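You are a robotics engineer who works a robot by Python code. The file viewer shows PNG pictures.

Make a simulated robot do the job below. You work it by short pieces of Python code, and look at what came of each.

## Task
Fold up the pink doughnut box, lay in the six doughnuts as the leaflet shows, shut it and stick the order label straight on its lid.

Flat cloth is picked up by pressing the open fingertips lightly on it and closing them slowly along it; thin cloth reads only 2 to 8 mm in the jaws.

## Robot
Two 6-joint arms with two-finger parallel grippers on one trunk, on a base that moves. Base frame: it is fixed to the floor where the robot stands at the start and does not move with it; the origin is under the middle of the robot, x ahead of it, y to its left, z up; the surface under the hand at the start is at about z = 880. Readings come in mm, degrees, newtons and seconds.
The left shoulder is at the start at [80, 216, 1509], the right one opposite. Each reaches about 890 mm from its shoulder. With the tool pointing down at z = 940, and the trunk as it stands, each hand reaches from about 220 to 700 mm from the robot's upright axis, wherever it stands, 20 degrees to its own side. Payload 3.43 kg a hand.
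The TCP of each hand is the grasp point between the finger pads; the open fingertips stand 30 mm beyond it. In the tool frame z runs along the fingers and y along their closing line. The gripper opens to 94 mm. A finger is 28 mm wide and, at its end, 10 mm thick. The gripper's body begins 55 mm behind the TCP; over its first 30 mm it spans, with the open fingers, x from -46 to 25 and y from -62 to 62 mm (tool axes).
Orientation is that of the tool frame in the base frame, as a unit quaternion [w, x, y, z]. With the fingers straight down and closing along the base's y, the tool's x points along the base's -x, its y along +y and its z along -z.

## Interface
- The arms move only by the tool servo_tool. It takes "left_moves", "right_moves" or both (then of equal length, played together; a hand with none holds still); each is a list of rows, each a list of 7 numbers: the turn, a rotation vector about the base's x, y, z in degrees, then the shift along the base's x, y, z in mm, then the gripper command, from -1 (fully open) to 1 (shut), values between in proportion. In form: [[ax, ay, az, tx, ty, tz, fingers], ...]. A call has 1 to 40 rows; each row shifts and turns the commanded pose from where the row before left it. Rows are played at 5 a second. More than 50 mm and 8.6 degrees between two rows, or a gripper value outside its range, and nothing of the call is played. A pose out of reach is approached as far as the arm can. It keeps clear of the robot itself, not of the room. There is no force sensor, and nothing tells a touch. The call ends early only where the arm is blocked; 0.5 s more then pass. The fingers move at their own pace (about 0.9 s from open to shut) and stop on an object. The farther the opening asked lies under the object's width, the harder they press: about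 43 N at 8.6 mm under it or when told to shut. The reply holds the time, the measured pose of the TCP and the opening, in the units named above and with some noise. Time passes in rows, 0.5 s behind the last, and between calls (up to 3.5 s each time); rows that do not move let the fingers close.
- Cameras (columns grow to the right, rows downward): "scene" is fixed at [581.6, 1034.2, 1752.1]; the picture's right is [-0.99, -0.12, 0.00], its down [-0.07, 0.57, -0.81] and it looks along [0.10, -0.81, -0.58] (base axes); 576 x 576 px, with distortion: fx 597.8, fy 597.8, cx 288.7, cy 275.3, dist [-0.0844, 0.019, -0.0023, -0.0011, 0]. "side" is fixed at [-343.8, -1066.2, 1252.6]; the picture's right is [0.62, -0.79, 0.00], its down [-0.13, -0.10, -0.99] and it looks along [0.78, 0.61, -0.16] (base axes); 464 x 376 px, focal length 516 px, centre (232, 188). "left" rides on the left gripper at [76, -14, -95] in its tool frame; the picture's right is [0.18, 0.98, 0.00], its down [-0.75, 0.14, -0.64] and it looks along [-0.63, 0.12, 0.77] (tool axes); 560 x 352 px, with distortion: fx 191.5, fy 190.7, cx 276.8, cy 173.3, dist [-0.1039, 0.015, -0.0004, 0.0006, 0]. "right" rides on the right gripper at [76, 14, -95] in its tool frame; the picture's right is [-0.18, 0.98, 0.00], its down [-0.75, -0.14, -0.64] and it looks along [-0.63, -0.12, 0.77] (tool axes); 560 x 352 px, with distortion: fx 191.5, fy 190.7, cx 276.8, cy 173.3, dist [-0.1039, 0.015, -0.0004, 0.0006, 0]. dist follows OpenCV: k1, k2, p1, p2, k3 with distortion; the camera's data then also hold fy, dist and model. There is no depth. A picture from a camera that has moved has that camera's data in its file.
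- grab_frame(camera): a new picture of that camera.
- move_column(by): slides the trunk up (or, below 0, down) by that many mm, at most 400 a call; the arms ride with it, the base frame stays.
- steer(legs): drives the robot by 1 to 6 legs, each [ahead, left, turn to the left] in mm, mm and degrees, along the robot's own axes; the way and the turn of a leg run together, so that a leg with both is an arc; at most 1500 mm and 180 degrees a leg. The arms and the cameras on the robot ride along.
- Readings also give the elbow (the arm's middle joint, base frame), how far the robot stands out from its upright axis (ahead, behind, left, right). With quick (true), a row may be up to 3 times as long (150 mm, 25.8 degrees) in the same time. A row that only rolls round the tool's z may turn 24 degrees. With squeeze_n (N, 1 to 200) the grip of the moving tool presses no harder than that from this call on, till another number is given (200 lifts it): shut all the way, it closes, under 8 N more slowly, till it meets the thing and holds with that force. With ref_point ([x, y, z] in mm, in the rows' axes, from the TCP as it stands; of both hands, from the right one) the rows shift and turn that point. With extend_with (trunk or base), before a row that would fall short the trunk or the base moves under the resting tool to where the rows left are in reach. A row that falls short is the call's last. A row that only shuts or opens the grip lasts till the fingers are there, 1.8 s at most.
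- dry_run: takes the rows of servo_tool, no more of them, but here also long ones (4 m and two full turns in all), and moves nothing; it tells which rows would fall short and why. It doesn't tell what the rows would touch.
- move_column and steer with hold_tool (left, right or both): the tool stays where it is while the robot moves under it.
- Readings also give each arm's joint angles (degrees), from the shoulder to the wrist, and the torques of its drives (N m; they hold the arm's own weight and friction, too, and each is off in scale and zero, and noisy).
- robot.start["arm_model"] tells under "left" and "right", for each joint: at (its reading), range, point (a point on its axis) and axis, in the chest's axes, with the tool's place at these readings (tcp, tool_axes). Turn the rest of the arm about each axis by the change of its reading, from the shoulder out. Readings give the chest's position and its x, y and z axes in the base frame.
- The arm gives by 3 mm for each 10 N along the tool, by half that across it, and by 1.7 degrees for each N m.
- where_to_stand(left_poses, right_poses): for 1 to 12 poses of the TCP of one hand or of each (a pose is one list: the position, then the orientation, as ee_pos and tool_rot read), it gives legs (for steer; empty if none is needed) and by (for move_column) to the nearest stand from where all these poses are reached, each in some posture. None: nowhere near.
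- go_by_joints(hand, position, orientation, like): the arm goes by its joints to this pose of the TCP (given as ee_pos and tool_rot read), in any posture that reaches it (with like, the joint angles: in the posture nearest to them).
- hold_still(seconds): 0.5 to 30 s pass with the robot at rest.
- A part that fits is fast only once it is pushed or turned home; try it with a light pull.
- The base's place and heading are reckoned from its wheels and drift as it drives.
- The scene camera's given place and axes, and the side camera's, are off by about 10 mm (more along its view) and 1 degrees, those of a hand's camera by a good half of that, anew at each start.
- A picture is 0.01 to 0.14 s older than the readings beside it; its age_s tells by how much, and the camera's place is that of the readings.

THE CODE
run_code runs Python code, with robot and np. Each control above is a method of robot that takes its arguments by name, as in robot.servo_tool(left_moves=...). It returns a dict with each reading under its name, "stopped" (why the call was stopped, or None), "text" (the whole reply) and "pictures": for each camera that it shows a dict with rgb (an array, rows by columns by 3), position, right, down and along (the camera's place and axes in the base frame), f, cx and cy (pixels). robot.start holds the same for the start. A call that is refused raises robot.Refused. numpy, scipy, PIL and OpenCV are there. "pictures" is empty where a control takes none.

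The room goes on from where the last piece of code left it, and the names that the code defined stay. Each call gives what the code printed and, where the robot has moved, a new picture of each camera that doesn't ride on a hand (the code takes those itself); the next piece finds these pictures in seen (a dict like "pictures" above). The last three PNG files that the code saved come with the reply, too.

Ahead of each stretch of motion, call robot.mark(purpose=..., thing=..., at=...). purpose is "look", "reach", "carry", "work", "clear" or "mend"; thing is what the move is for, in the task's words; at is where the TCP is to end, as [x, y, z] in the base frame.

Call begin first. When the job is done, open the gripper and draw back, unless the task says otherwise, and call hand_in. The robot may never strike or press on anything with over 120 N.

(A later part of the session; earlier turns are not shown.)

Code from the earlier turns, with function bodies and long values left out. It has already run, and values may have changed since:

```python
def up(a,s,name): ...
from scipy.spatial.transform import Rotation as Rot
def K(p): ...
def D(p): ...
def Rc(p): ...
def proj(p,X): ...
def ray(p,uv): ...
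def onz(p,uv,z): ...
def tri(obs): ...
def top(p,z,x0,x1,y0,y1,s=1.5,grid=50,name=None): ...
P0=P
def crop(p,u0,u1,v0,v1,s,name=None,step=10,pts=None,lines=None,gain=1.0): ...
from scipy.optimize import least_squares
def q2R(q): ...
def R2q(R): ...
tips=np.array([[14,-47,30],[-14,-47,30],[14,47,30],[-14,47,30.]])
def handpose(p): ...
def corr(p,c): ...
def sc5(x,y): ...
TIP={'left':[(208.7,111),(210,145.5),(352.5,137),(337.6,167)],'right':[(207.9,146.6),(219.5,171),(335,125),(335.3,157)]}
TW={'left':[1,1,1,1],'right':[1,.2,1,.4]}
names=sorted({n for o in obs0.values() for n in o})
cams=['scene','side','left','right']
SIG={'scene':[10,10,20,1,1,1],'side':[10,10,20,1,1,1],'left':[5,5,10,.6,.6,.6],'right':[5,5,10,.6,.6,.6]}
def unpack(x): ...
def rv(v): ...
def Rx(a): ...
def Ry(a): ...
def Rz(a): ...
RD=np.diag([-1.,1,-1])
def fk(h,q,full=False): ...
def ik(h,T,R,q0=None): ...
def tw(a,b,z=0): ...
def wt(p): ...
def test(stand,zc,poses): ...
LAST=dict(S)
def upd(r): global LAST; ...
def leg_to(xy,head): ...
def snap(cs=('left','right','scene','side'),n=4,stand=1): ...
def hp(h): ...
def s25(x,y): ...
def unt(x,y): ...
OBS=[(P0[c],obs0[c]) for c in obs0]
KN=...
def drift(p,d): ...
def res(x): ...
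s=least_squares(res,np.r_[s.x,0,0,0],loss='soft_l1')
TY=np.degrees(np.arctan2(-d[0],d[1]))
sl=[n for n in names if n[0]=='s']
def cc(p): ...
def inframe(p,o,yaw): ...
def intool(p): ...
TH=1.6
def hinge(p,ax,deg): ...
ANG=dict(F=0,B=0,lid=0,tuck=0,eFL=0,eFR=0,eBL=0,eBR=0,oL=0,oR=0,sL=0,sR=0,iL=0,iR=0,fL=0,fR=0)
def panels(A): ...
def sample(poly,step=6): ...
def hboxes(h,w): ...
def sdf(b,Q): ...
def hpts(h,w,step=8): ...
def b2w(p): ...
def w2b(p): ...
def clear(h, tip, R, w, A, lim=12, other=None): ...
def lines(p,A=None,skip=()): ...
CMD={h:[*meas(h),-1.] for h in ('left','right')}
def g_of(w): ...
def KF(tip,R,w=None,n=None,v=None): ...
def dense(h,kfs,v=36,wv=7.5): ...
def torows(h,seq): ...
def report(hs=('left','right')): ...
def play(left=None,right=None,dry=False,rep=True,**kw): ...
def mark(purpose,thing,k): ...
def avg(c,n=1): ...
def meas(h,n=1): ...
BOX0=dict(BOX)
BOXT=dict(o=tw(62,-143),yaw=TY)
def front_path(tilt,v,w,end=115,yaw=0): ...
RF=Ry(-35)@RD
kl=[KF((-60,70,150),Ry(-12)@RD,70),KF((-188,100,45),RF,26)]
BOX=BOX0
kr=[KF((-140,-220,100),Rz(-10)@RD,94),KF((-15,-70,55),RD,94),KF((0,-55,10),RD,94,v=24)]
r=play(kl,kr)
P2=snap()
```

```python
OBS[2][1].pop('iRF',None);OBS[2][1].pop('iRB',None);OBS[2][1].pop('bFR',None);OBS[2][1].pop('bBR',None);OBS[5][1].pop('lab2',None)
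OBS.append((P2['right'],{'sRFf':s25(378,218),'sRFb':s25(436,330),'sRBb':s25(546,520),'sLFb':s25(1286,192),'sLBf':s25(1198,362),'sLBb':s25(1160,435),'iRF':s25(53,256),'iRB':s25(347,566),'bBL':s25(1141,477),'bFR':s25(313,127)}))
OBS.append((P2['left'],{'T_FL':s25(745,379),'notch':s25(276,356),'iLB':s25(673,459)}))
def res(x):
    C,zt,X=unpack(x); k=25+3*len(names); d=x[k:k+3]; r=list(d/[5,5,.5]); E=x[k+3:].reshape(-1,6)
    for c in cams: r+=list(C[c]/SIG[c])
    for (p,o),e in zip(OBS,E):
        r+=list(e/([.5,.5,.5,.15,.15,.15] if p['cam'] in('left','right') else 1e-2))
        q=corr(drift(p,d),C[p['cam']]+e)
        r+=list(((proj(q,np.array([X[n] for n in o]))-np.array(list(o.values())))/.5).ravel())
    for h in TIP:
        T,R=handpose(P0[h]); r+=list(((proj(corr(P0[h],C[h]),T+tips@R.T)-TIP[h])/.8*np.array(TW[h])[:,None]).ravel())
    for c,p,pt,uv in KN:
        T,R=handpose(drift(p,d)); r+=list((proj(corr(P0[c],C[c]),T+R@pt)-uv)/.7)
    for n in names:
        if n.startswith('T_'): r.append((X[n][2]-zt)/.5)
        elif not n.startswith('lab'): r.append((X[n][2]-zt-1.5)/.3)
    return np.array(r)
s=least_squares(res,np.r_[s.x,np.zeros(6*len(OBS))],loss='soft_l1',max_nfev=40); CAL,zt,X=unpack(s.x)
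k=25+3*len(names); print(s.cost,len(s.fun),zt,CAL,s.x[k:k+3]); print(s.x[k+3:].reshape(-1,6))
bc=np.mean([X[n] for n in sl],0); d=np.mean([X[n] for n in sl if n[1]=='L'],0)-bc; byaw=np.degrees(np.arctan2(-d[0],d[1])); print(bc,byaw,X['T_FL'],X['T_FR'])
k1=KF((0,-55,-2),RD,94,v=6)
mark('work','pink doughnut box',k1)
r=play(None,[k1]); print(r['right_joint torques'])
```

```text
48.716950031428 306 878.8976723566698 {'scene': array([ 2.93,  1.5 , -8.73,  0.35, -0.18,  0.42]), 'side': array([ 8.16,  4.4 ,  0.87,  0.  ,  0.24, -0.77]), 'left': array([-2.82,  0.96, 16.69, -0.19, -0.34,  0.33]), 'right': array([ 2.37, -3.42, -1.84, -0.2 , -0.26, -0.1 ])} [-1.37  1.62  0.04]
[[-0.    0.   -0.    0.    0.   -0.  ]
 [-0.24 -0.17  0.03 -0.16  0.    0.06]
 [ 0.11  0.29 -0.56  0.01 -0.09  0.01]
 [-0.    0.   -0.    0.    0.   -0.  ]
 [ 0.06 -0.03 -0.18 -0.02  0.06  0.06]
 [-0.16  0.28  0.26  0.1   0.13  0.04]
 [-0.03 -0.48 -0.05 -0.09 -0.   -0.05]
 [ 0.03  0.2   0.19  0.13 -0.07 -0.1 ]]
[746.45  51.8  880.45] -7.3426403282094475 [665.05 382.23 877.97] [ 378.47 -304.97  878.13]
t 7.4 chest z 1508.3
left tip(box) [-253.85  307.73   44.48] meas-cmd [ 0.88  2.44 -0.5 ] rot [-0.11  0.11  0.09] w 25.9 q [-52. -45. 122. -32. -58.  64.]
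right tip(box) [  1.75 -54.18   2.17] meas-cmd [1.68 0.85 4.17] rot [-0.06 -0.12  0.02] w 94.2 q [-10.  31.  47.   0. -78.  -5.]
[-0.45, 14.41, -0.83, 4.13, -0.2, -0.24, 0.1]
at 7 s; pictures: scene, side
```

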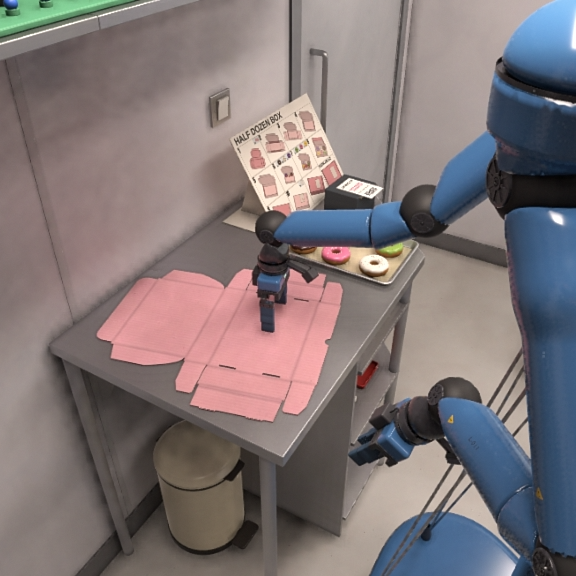

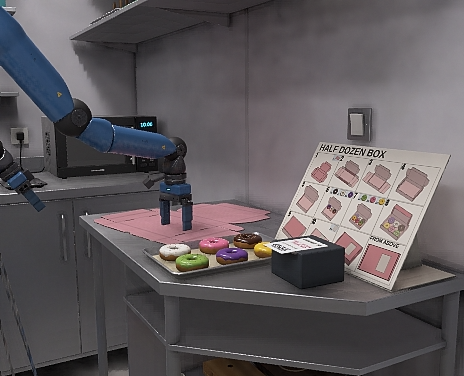

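```python
TC=np.array([665.05,382.0,881.0]); TY=-22.64
BOX0=dict(o=np.array([746.0,52.3,881.0]),yaw=-7.4)
T0,R0,g=CMD['right']
BOXT=dict(o=tw(62,-143),yaw=TY)
Rr=Rz(BOXT['yaw']-BOX0['yaw'])
kend=dict(T=BOXT['o']+Rr@(T0-BOX0['o']),R=Rr@R0,g=-1,v=20)
def ease(h,k,n):
    T,R,g=CMD[h]; ang=np.degrees(Rot.from_matrix(k['R']@R.T).as_rotvec()); g2=g if k.get('g') is None else k['g']; o=[]
    t0=T+30*R[:,2]; t1=k['T']+30*k['R'][:,2]
    for i in range(1,n+1):
        f=i/n; f=f*f*(3-2*f); Ri=rv(ang*f)@R; o.append((t0+(t1-t0)*f-30*Ri[:,2],Ri,g+(g2-g)*f))
    return o
mark('carry','pink doughnut box',kend)
BOX=dict(BOXT)
r=play(None,ease('right',kend,11)); print(r['right_joint torques'])
P3=snap()
crop(P3['right'],0,560,0,352,2.5,'a.png',step=0,lines=lines(P3['right']))
crop(P3['left'],0,560,0,352,2.5,'b.png',step=0,lines=lines(P3['left']))
crop(P3['scene'],100,420,260,520,4,'c.png',step=0,lines=lines(P3['scene']))
```

```text
t 9.9 chest z 1508.2
left tip(box) [-186.92  101.03   45.22] meas-cmd [0.83 1.91 0.27] rot [-0.1   0.19  0.04] w 25.9 q [-52. -45. 122. -32. -58.  64.]
right tip(box) [ -0.71 -52.18   1.15] meas-cmd [0.69 1.42 3.14] rot [-0.02 -0.33  0.09] w 93.8 q [-31.  11.  78.  -0. -89.  31.]
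[-2.32, 9.15, -0.74, 4.01, 0.33, -0.35, 0.11]
at 10 s; pictures: scene, side, a.png, b.png, c.png
```

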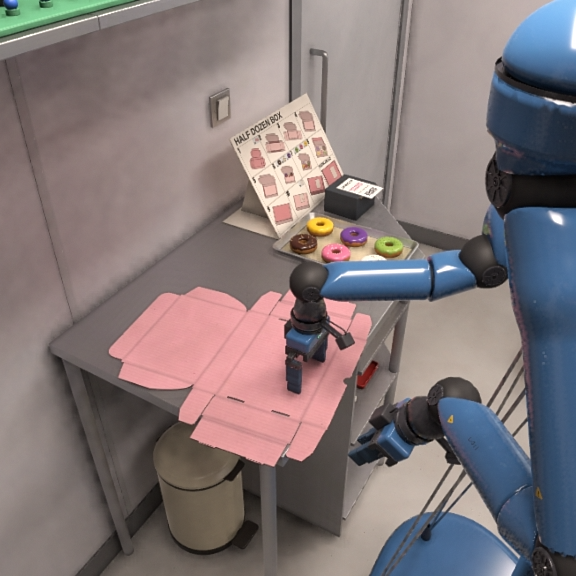

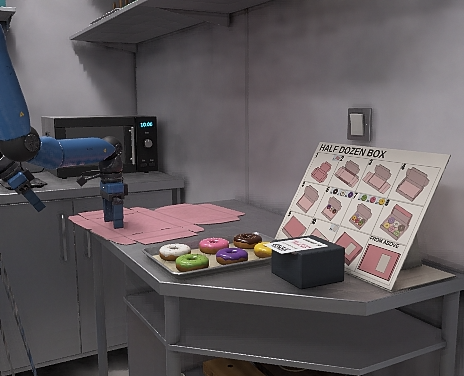

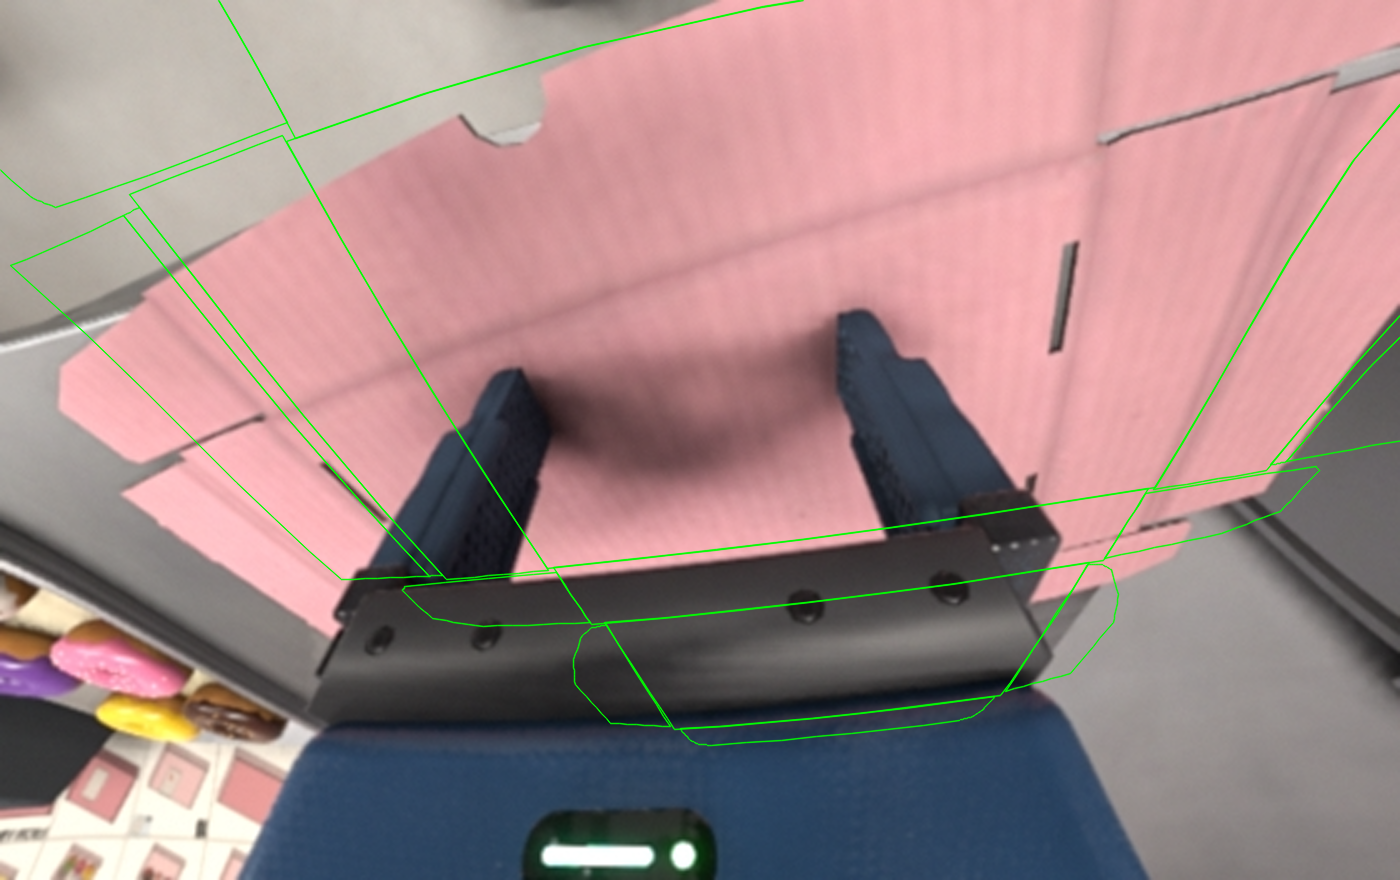

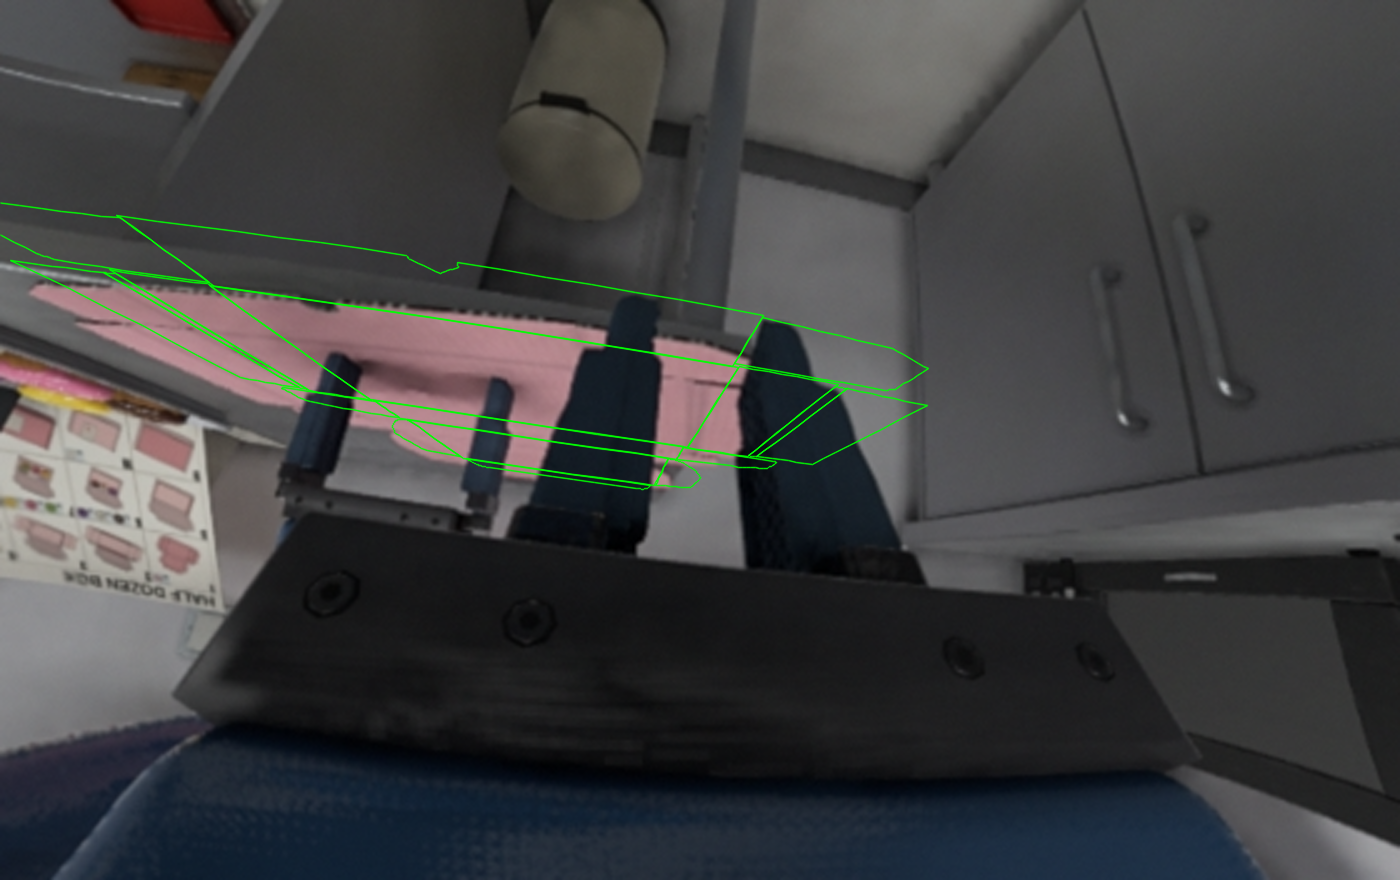

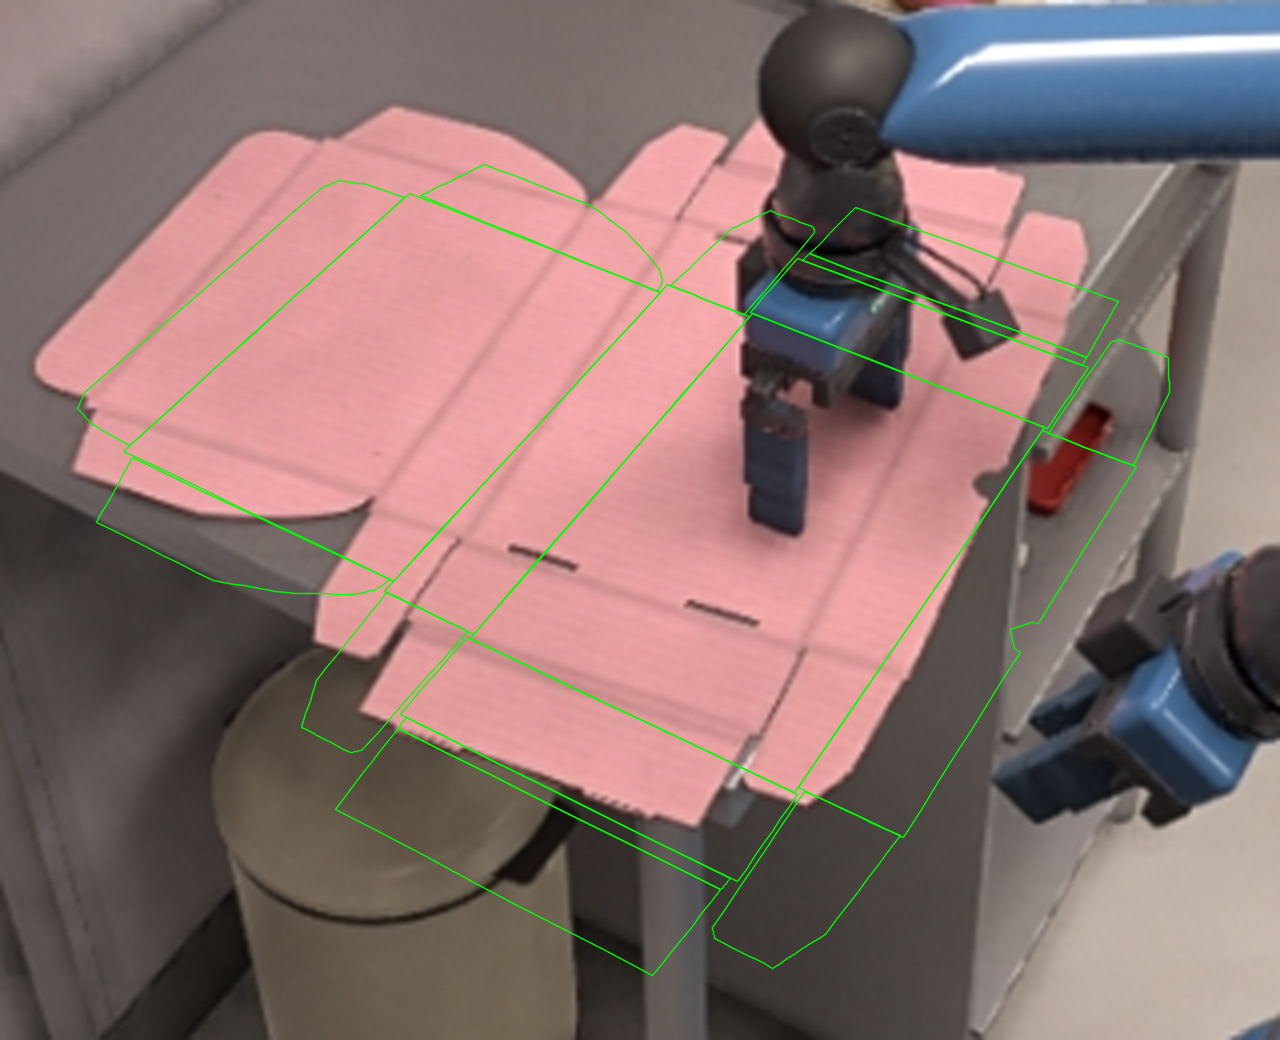

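```python
MP={}
for s_,n in ((1,'L'),(-1,'R')):
    MP.update({'s'+n+'Ff':(-64.5,s_*128),'s'+n+'Fb':(-28.8,s_*128),'s'+n+'Bf':(28.8,s_*128),'s'+n+'Bb':(64.5,s_*128),'i'+n+'F':(-82,s_*243),'i'+n+'B':(82,s_*243),'bF'+n:(-89.7,s_*131.5),'bB'+n:(89.7,s_*131.5),'f'+n:(-140,s_*130.5)})
MP['notch']=(-130,0)
ZV=-1.5   # camera fits see the table this much below the touch height
def cc(p):
    q=corr(p,CAL[p['cam']]); q['position']=q['position']-[0,0,ZV]; return q
def fitbox(obs,set=True,extra=None):
    global BOX
    def f(x):
        r=[]
        for p,o in obs:
            W=np.array([x[0],x[1],881.])+np.array([(*MP[n],TH) if n in MP else extra[n] for n in o])@Rz(x[2]).T
            r+=list((proj(cc(p),W)-np.array(list(o.values()))).ravel())
        return np.array(r)
    s=least_squares(f,[*BOX['o'][:2],BOX['yaw']],loss='soft_l1'); B=dict(o=np.array([s.x[0],s.x[1],881.]),yaw=s.x[2])
    print('box',B,'table frame',wt(B['o']),round(B['yaw']-TY,2),'res',s.fun.round(1))
    if set: BOX=B
    return B
def cr(u0,v0,s): return lambda x,y:((x+.5)/s-.5+u0,(y+.5)/s-.5+v0)
c4=cr(100,260,4)
oR=(P3['right'],{'sLFf':s25(1071,242),'sLFb':s25(1056,352),'sLBf':s25(1032,476),'sRFf':s25(324,463),'iRF':s25(121,494),'bFL':s25(1100,141),'bFR':s25(264,417)})
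oS=(P3['scene'],{'sLBb':c4(508,547),'sLBf':c4(577,567),'sLFb':c4(685,603),'sLFf':c4(759,623),'iLB':c4(360,712),'iLF':c4(697,826),'iRF':c4(1025,178),'bFL':c4(805,650),'bBL':c4(459,541)})
fitbox([oS]);fitbox([oR]);fitbox([oR,oS]); report()
```

```text
box {'o': array([696.77, 148.97, 881.  ]), 'yaw': np.float64(-14.671999998008076)} table frame [ 118.98 -202.86    0.  ] 7.97 res [ 0.8  0.4  0.1  0.7  0.4  0.3 -0.8  0.8  1.1 -0.5 -0.6 -0.4 -1.4  1.2 -0.6 -0.8  0.8 -0.5]
box {'o': array([696.34, 151.14, 881.  ]), 'yaw': np.float64(-14.922226619230631)} table frame [ 117.74 -201.02    0.  ] 7.72 res [-0.   0.2 -0.5 -0.6 -0.  -1.2  0.4 -1.1  1.2 -1.5 -1.4  0.4  1.5 -1.5]
box {'o': array([696.27, 150.82, 881.  ]), 'yaw': np.float64(-14.889236175189724)} table frame [ 117.8  -201.35    0.  ] 7.75 res [-0.6  0.3 -0.9 -0.6 -0.3 -1.1  0.2 -0.9  1.1 -1.3 -2.   0.4  1.3 -1.3  0.7  1.  -0.   1.3  0.2  1.  -1.   1.5  0.8  0.1 -1.1  0.4 -0.8  1.9 -0.7  0.1  0.7
  0. ]
left tip(box) [-219.01  190.66   45.22] meas-cmd [1.08 1.79 0.27] rot [-0.07  0.2   0.04] w 25.9 q [-52. -45. 122. -32. -58.  64.]
right tip(box) [-55.16  13.74   1.15] meas-cmd [0.88 1.31 3.14] rot [-0.07 -0.33  0.09] w 93.8 q [-31.  11.  78.  -0. -89.  31.]
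at 10 s; pictures: none, as the robot has not moved
```

```python
kr=[KF((-48,8,12),Rz(-7)@RD,94),KF((0,-50,12),RD,94),KF((8,-58,-6),RD,94,v=10),KF((8,-58,-6),RD,94,n=2)]
mark('mend','pink doughnut box',kr[-1])
r=play(None,kr); print(r['right_joint torques'])
B1=dict(BOX); T0,R0,g=CMD['right']; Rr=Rz(BOXT['yaw']-B1['yaw'])
kend=dict(T=BOXT['o']+Rr@(T0-B1['o']),R=Rr@R0,g=-1)
mark('carry','pink doughnut box',kend); BOX=dict(BOXT)
r=play(None,ease('right',kend,8)); print(r['right_joint torques'])
P4=snap()
crop(P4['right'],0,560,0,352,2.5,'a.png',step=0,lines=lines(P4['right']))
crop(P4['left'],0,560,0,352,2.5,'b.png',step=0,lines=lines(P4['left']))
crop(P4['scene'],100,420,260,520,4,'c.png',step=0,lines=lines(P4['scene']))
```

```text
t 11.8 chest z 1507.7
left tip(box) [-220.46  192.54   46.97] meas-cmd [-0.43  3.66  1.97] rot [-0.1   0.06  0.11] w 25.9 q [-52. -45. 122. -32. -58.  64.]
right tip(box) [  9.17 -55.67   1.75] meas-cmd [1.2  2.35 7.75] rot [-0.03  0.04 -0.03] w 94.0 q [-20.  18.  68.   0. -86.  12.]
[1.05, 9.93, -0.41, 3.18, -0.85, 1.09, -0.01]
t 13.7 chest z 1509.4
left tip(box) [-186.98  100.76   45.43] meas-cmd [0.75 1.65 0.46] rot [-0.12  0.14  0.04] w 25.9 q [-52. -45. 122. -32. -58.  64.]
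right tip(box) [ 12.32 -56.77   1.41] meas-cmd [4.24 1.24 7.41] rot [-0.02 -0.15  0.14] w 94.0 q [-30.  12.  76.  -0. -88.  30.]
[-3.41, 7.01, -0.52, 2.01, 0.71, -0.39, 0.21]
at 14 s; pictures: scene, side, a.png, b.png, c.png
```

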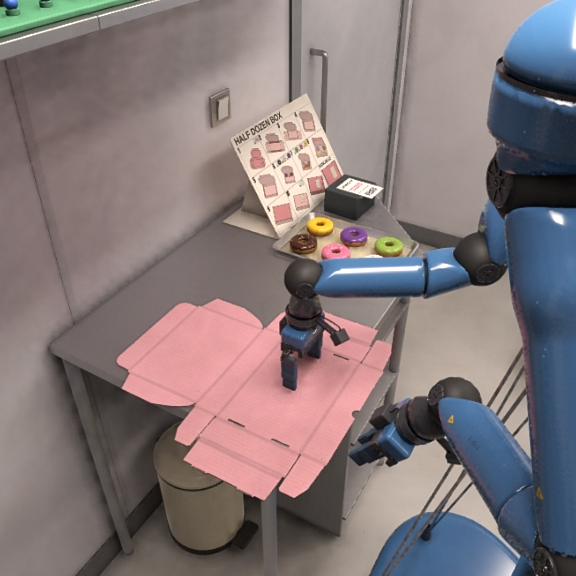

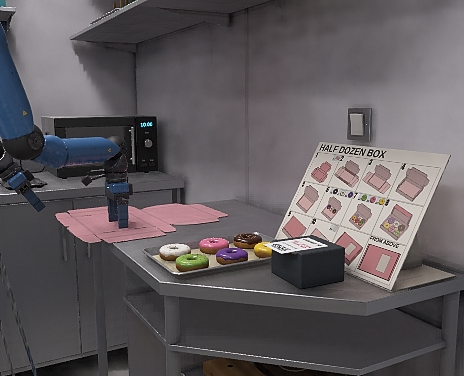

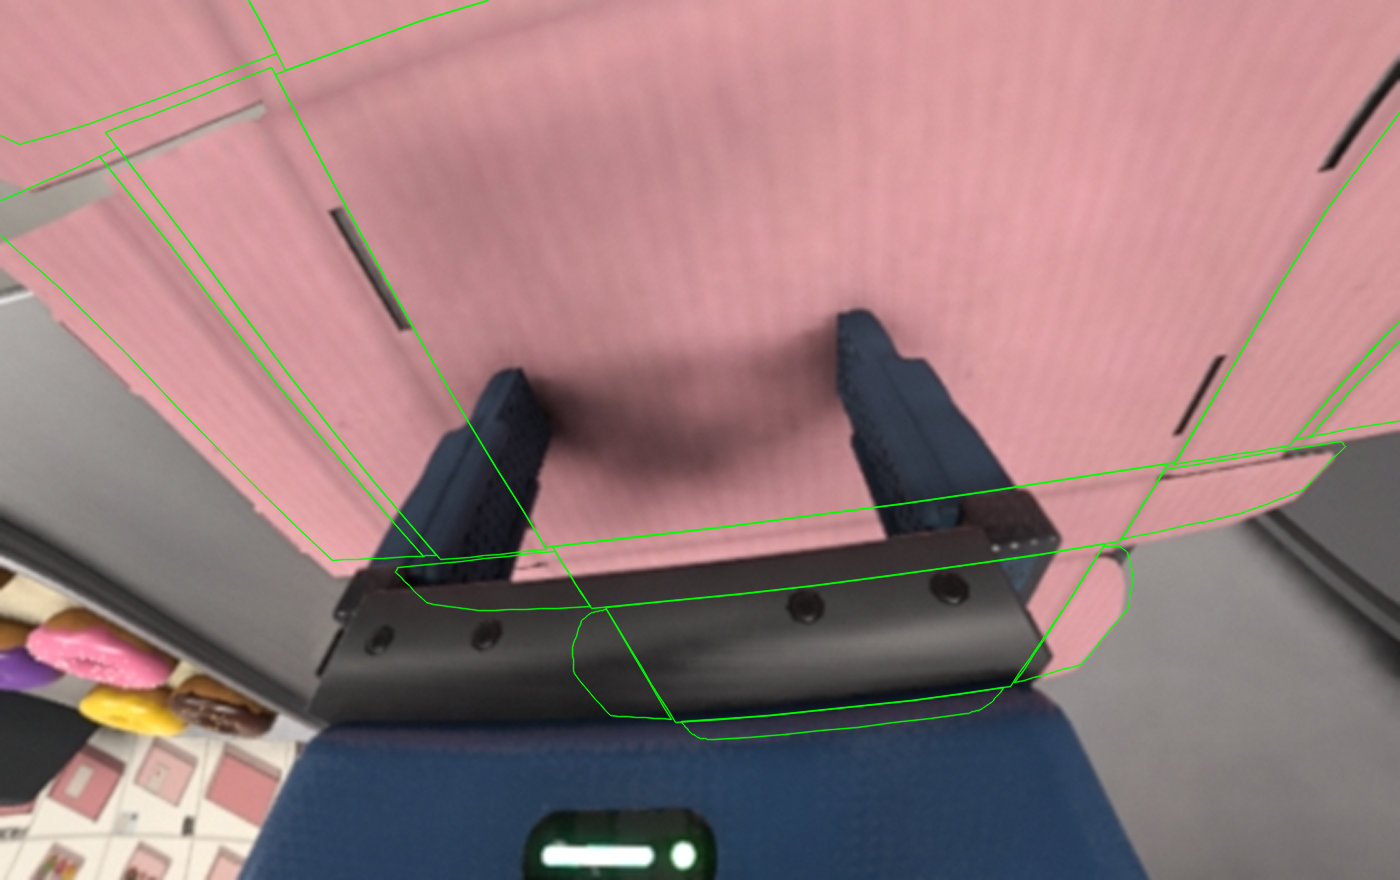

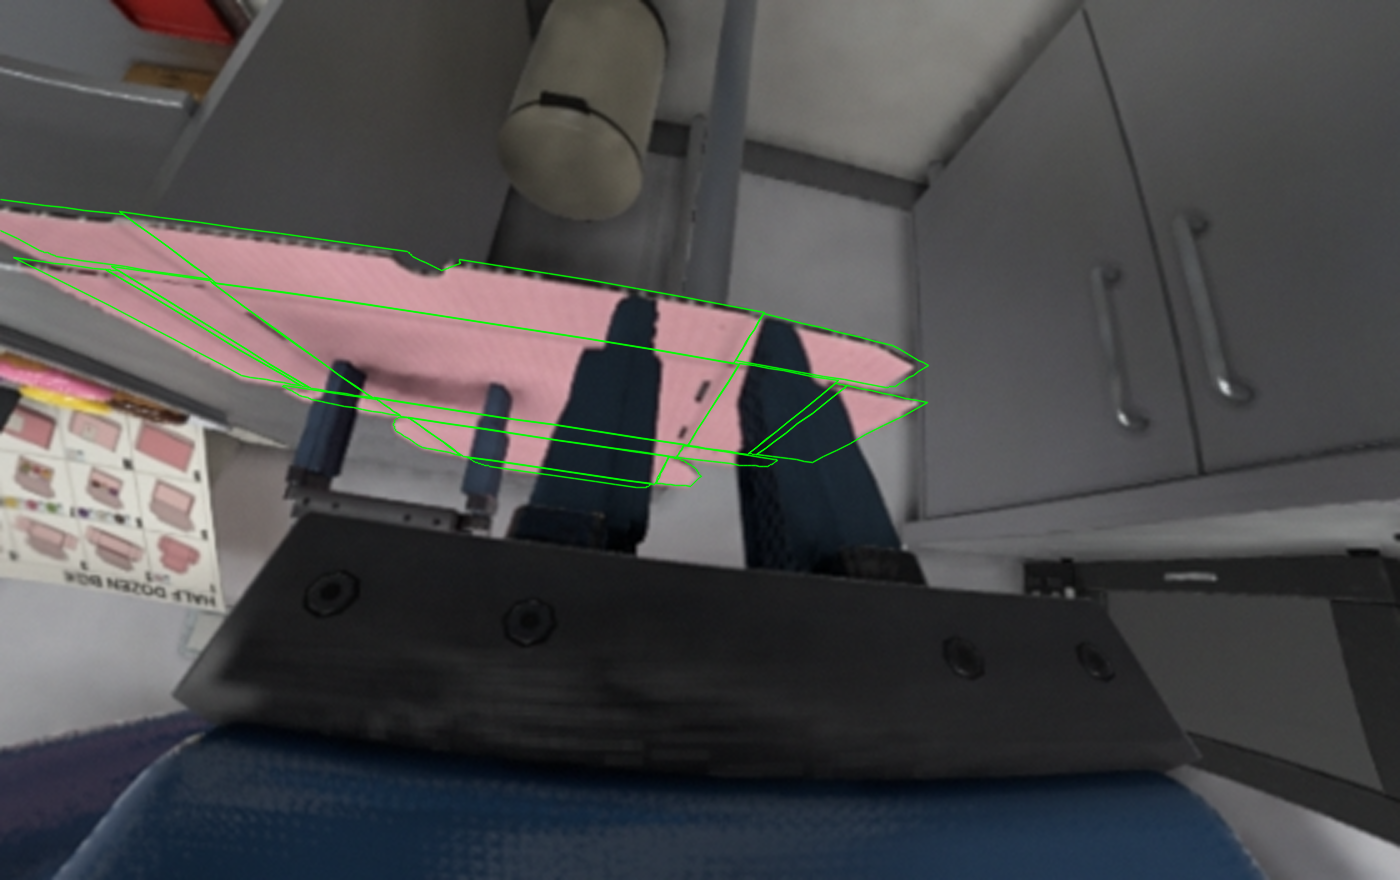

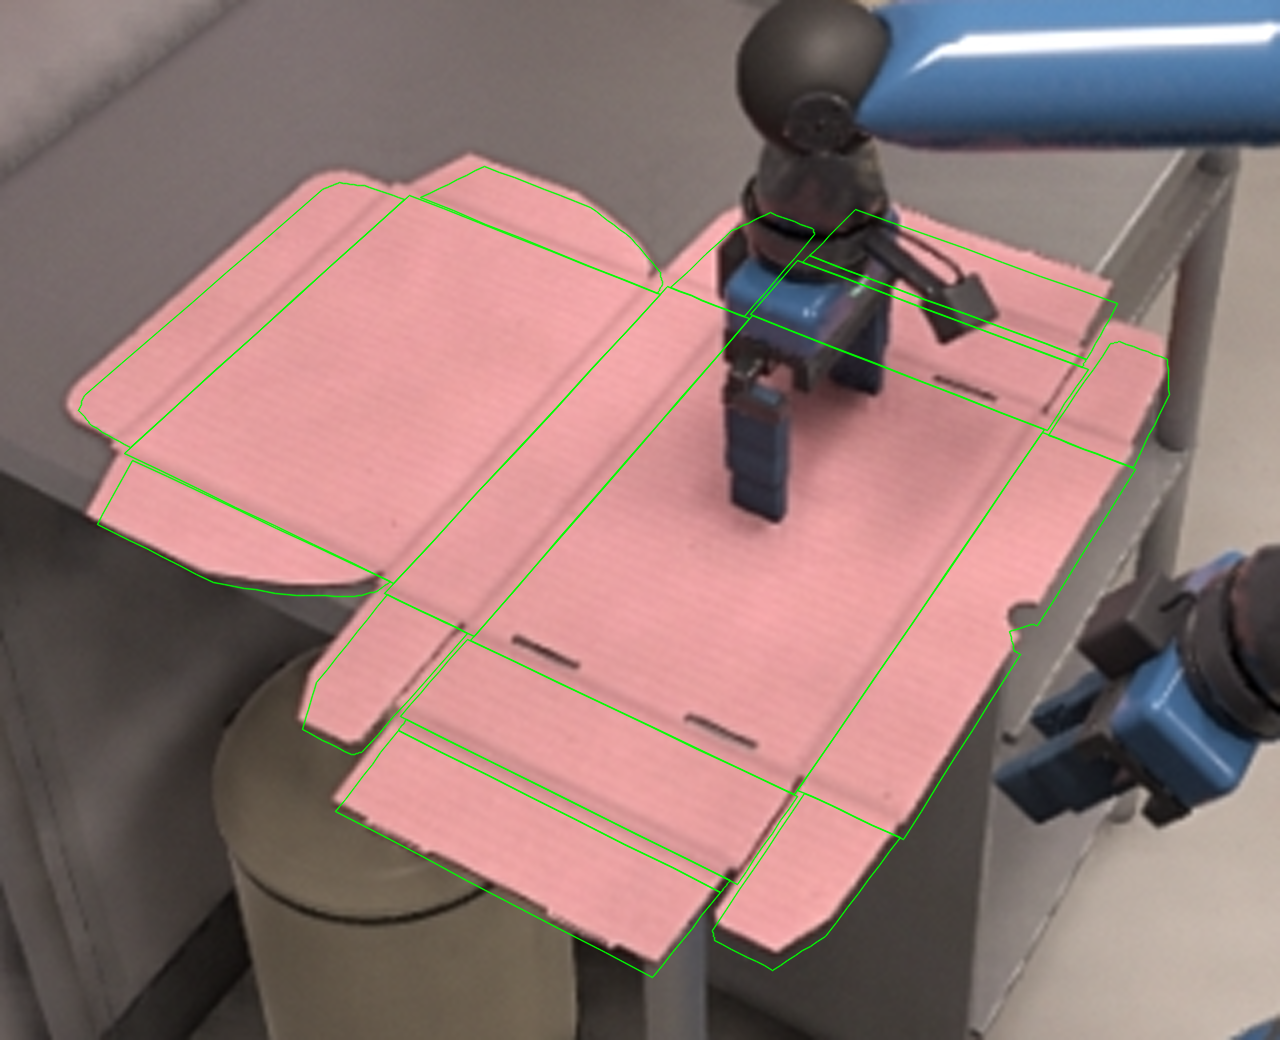

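```python
oR=(P4['right'],{'sRFf':s25(336,210),'sRFb':s25(405,329),'sLFb':s25(1326,170),'sLBf':s25(1220,356),'sLBb':s25(1178,434),'bFR':s25(263,107),'bBL':s25(1160,478),'iRB':s25(335,577)})
oS=(P4['scene'],{'sLBb':c4(513,638),'sLBf':c4(579,666),'sLFb':c4(685,716),'sLFf':c4(756,746),'iLB':c4(335,797),'iLF':c4(659,962),'iRF':c4(1112,284),'sRFb':c4(933,378),'sRFf':c4(997,399),'bFL':c4(801,777),'bBL':c4(463,624)})
fitbox([oS]);fitbox([oR]);fitbox([oR,oS]); report()
crop(P4['left'],0,400,60,210,4,'b.png',step=0,lines=lines(P4['left']))
Lt=[proj(cc(P4['scene']),np.array([tw(a,b) for a,b in seg])) for seg in ([(0,0),(200,0),(400,0),(590,0)],[(0,0),(0,-250),(0,-500),(0,-745)])]
crop(P4['scene'],40,440,240,520,3.5,'c.png',step=0,lines=lines(P4['scene'])+Lt)
```

```text
box {'o': array([670.16, 217.06, 881.  ]), 'yaw': np.float64(-21.934238786076634)} table frame [  68.21 -150.26    0.  ] 0.71 res [ 0.7  0.   0.2  0.4  0.4  0.1 -0.3  0.3  0.8 -0.1 -0.7 -1.1 -1.   1.1 -0.3  0.6 -1.   1.1 -0.2 -0.4  1.1 -0.4]
box {'o': array([670.66, 218.56, 881.  ]), 'yaw': np.float64(-21.832833635599872)} table frame [  68.1  -148.68    0.  ] 0.81 res [ 0.9 -0.8  0.9 -0.7 -2.8 -1.  -0.9 -1.5 -1.4 -0.9  2.3  0.5 -1.4 -0.8  0.4 -1.5]
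box {'o': array([670.5, 218.1, 881. ]), 'yaw': np.float64(-21.842135448387893)} table frame [  68.12 -149.17    0.  ] 0.8 res [ 0.3 -0.6  0.3 -0.6 -3.6 -0.8 -1.5 -1.4 -1.9 -0.8  1.7  0.8 -1.9 -0.7  0.1 -1.4  0.5  0.5  0.   0.8  0.2  0.5 -0.4  0.8  0.6  0.5 -0.7 -0.5 -1.3  1.3 -0.6
  0.9 -1.2  1.4 -0.3  0.   0.9  0.1]
left tip(box) [-191.59  109.6    45.43] meas-cmd [0.77 1.64 0.46] rot [-0.11  0.15  0.04] w 25.9 q [-52. -45. 122. -32. -58.  64.]
right tip(box) [  5.49 -50.68   1.41] meas-cmd [4.26 1.18 7.41] rot [-0.02 -0.15  0.14] w 94.0 q [-30.  12.  76.  -0. -88.  30.]
at 14 s; pictures: b.png, c.png
```

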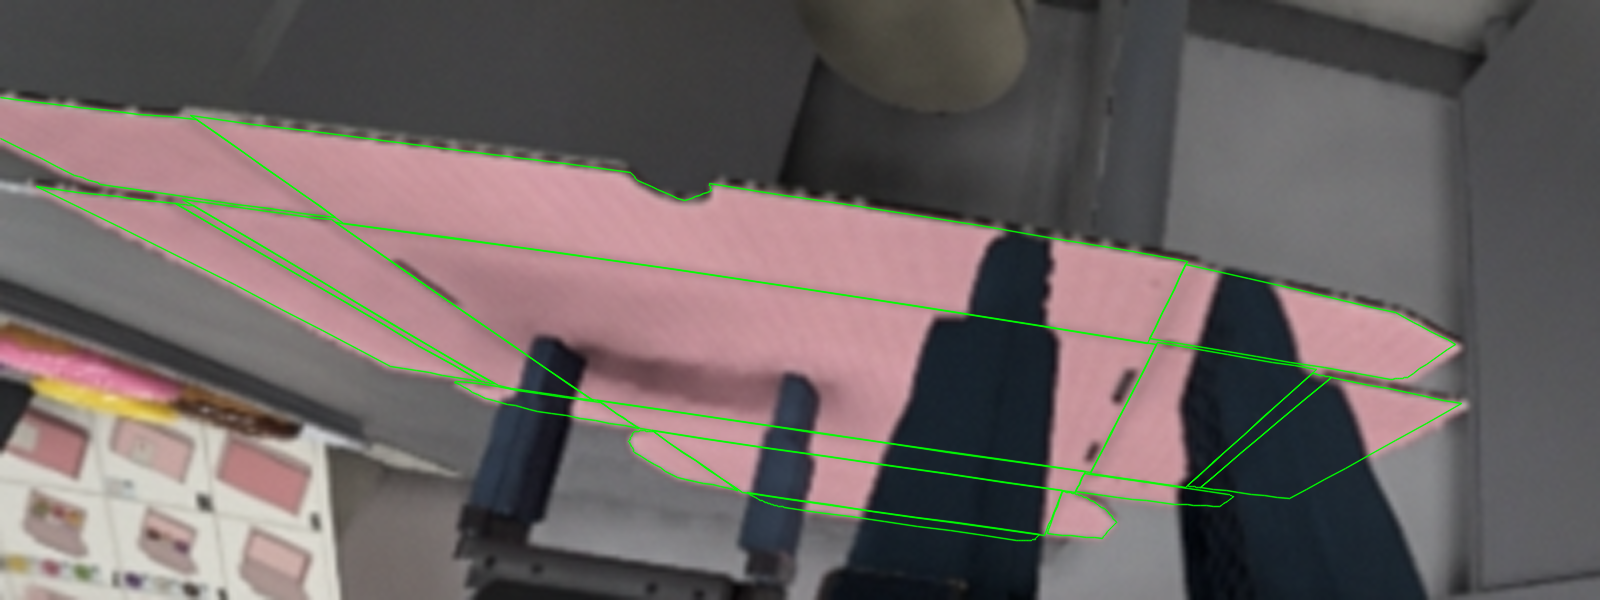

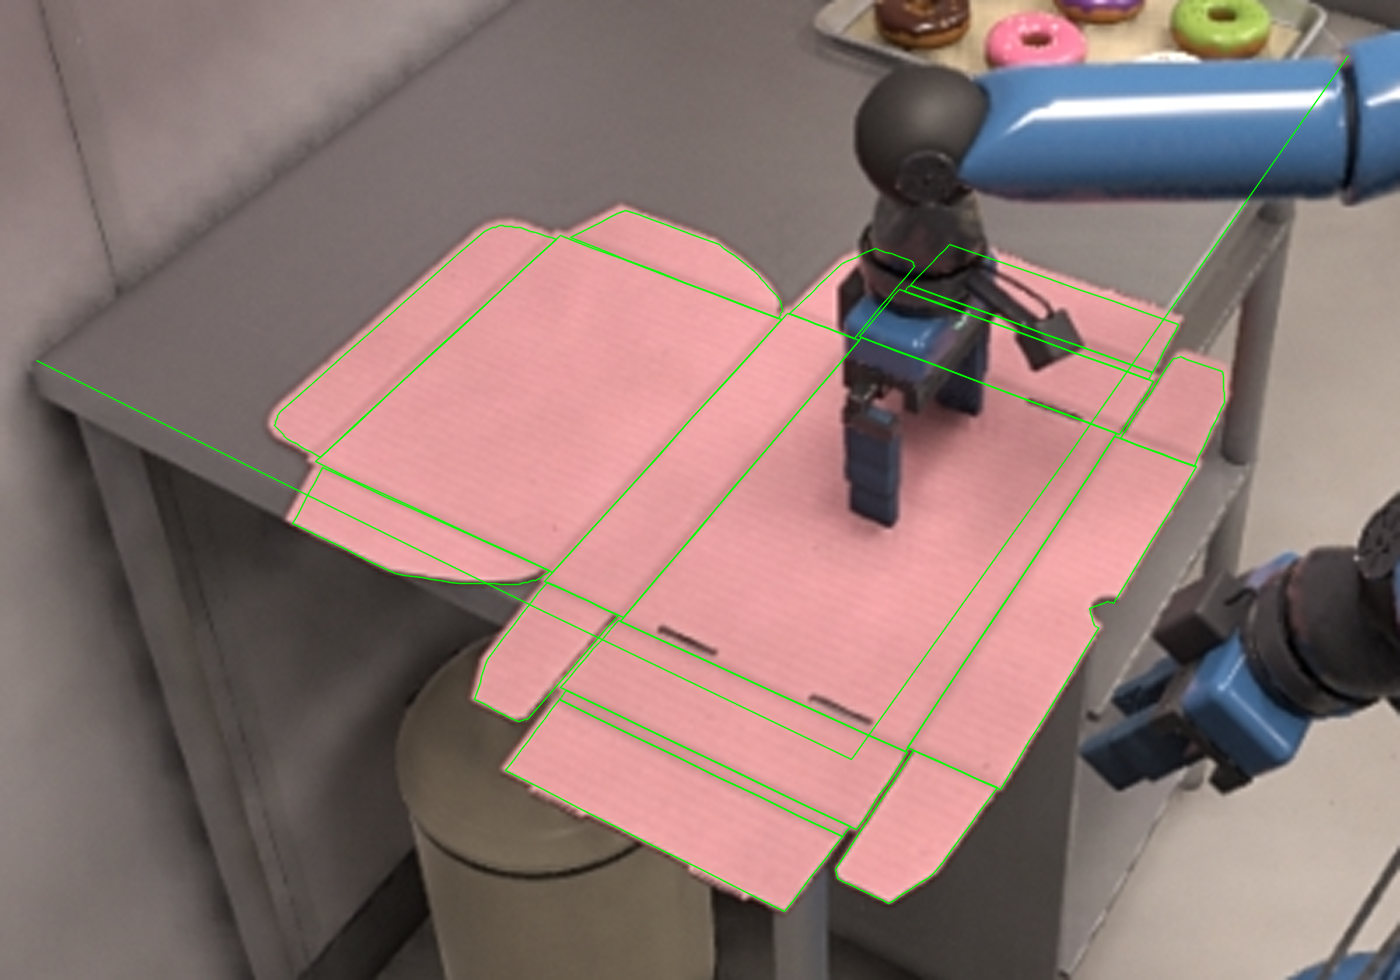

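```python
CMD['left'][0]=CMD['left'][0]+Rz(TY)@np.array([.8,1.8,.3]); CMD['right'][0]=CMD['right'][0]+Rz(TY)@np.array([1.2,1.2,.2])
def cur(h):
    T,R,g=CMD[h]; return w2b(T+30*R[:,2]),Rz(-BOX['yaw'])@R,(1-g)*47
R,pre,arc=front_path(35,98,26,end=110)
print(pre,arc)
oth=('right',*cur('right'))
for p in pre: print(clear('left',p,R,26,ANG,other=oth))
print(clear('left',arc[-1],R,26,dict(ANG,F=110),other=oth))
kl=[KF(p,R,26,v=25) for p in pre]+[KF(p,R,26,v=14) for p in arc]
play(kl,None,dry=True)
```

```text
[array([-185.47,   98.  ,   23.1 ]), array([-146.06,   98.  ,  -26.22])] [array([-141.14,   98.  ,  -22.77]), array([-139.35,   98.  ,   -9.19]), array([-134.11,   98.  ,    3.48]), array([-125.77,   98.  ,   14.35]), array([-110.94,   98.  ,   24.86]), array([-105.05,   98.  ,   26.44]), array([-98.97,  98.  ,  26.97]), array([-92.89,  98.  ,  26.44]), array([-87.  ,  98.  ,  24.86])]
[]
[('F', 'tip+', 6.5), ('F', 'fing+', 10.0), ('F', 'tip-', 6.5), ('F', 'fing-', 10.0), ('eFL', 'tip+', 11.8), ('eFL', 'fing+', 11.8)]
[('F', 'tip+', 1.6), ('F', 'tip-', -0.1), ('eFL', 'tip+', 9.2)]
15 rows; every row is in reach
at 14 s; pictures: scene, side
```

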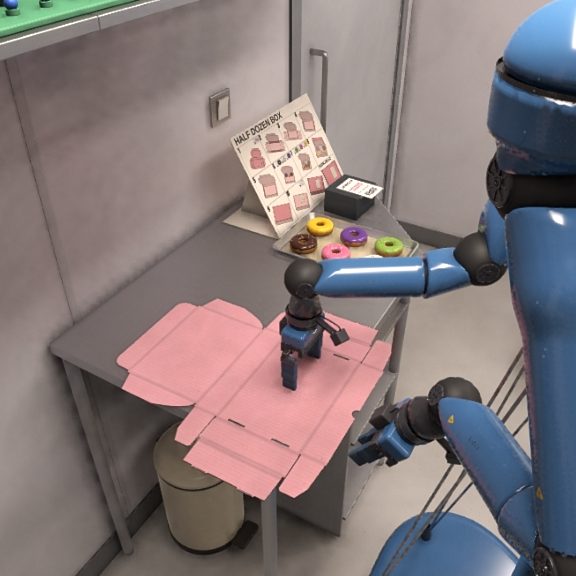

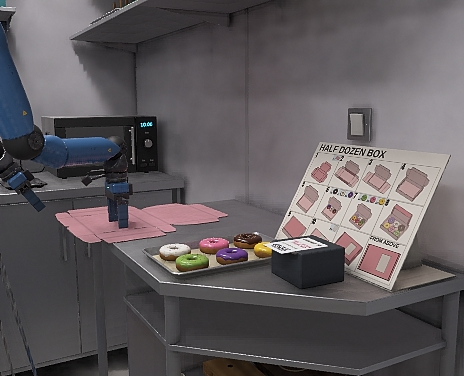

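```python
mark('work','front wall of the box',kl[-1])
r=play(kl,None); print(r['left_joint torques'])
P5=snap()
def show(P,A=None,sc=(150,420,240,520,4),ov=True):
    L=lambda p:lines(p,A) if ov else None
    crop(P['right'],0,560,0,352,2.5,'a.png',step=0,lines=L(P['right']),gain=1.1)
    crop(P['left'],0,560,0,352,2.5,'b.png',step=0,lines=L(P['left']),gain=1.2)
    crop(P['scene'],*sc,'c.png',step=0,lines=L(P['scene']))
show(P5,dict(ANG,F=110))
```

```text
t 17.2 chest z 1509.3
left tip(box) [-90.86 103.33  23.06] meas-cmd [-3.55  5.25 -1.58] rot [ 0.36  0.74 -0.25] w 25.4 q [-25. -30. 112. -18. -53.  32.]
right tip(box) [  6.05 -48.71   1.39] meas-cmd [3.41 1.99 7.19] rot [-0.05 -0.51 -0.33] w 94.0 q [-30.  12.  76.  -0. -88.  30.]
[-1.81, 4.65, -0.87, 11.42, -0.44, 2.52, 0.0]
at 17 s; pictures: scene, side, a.png, b.png, c.png
```

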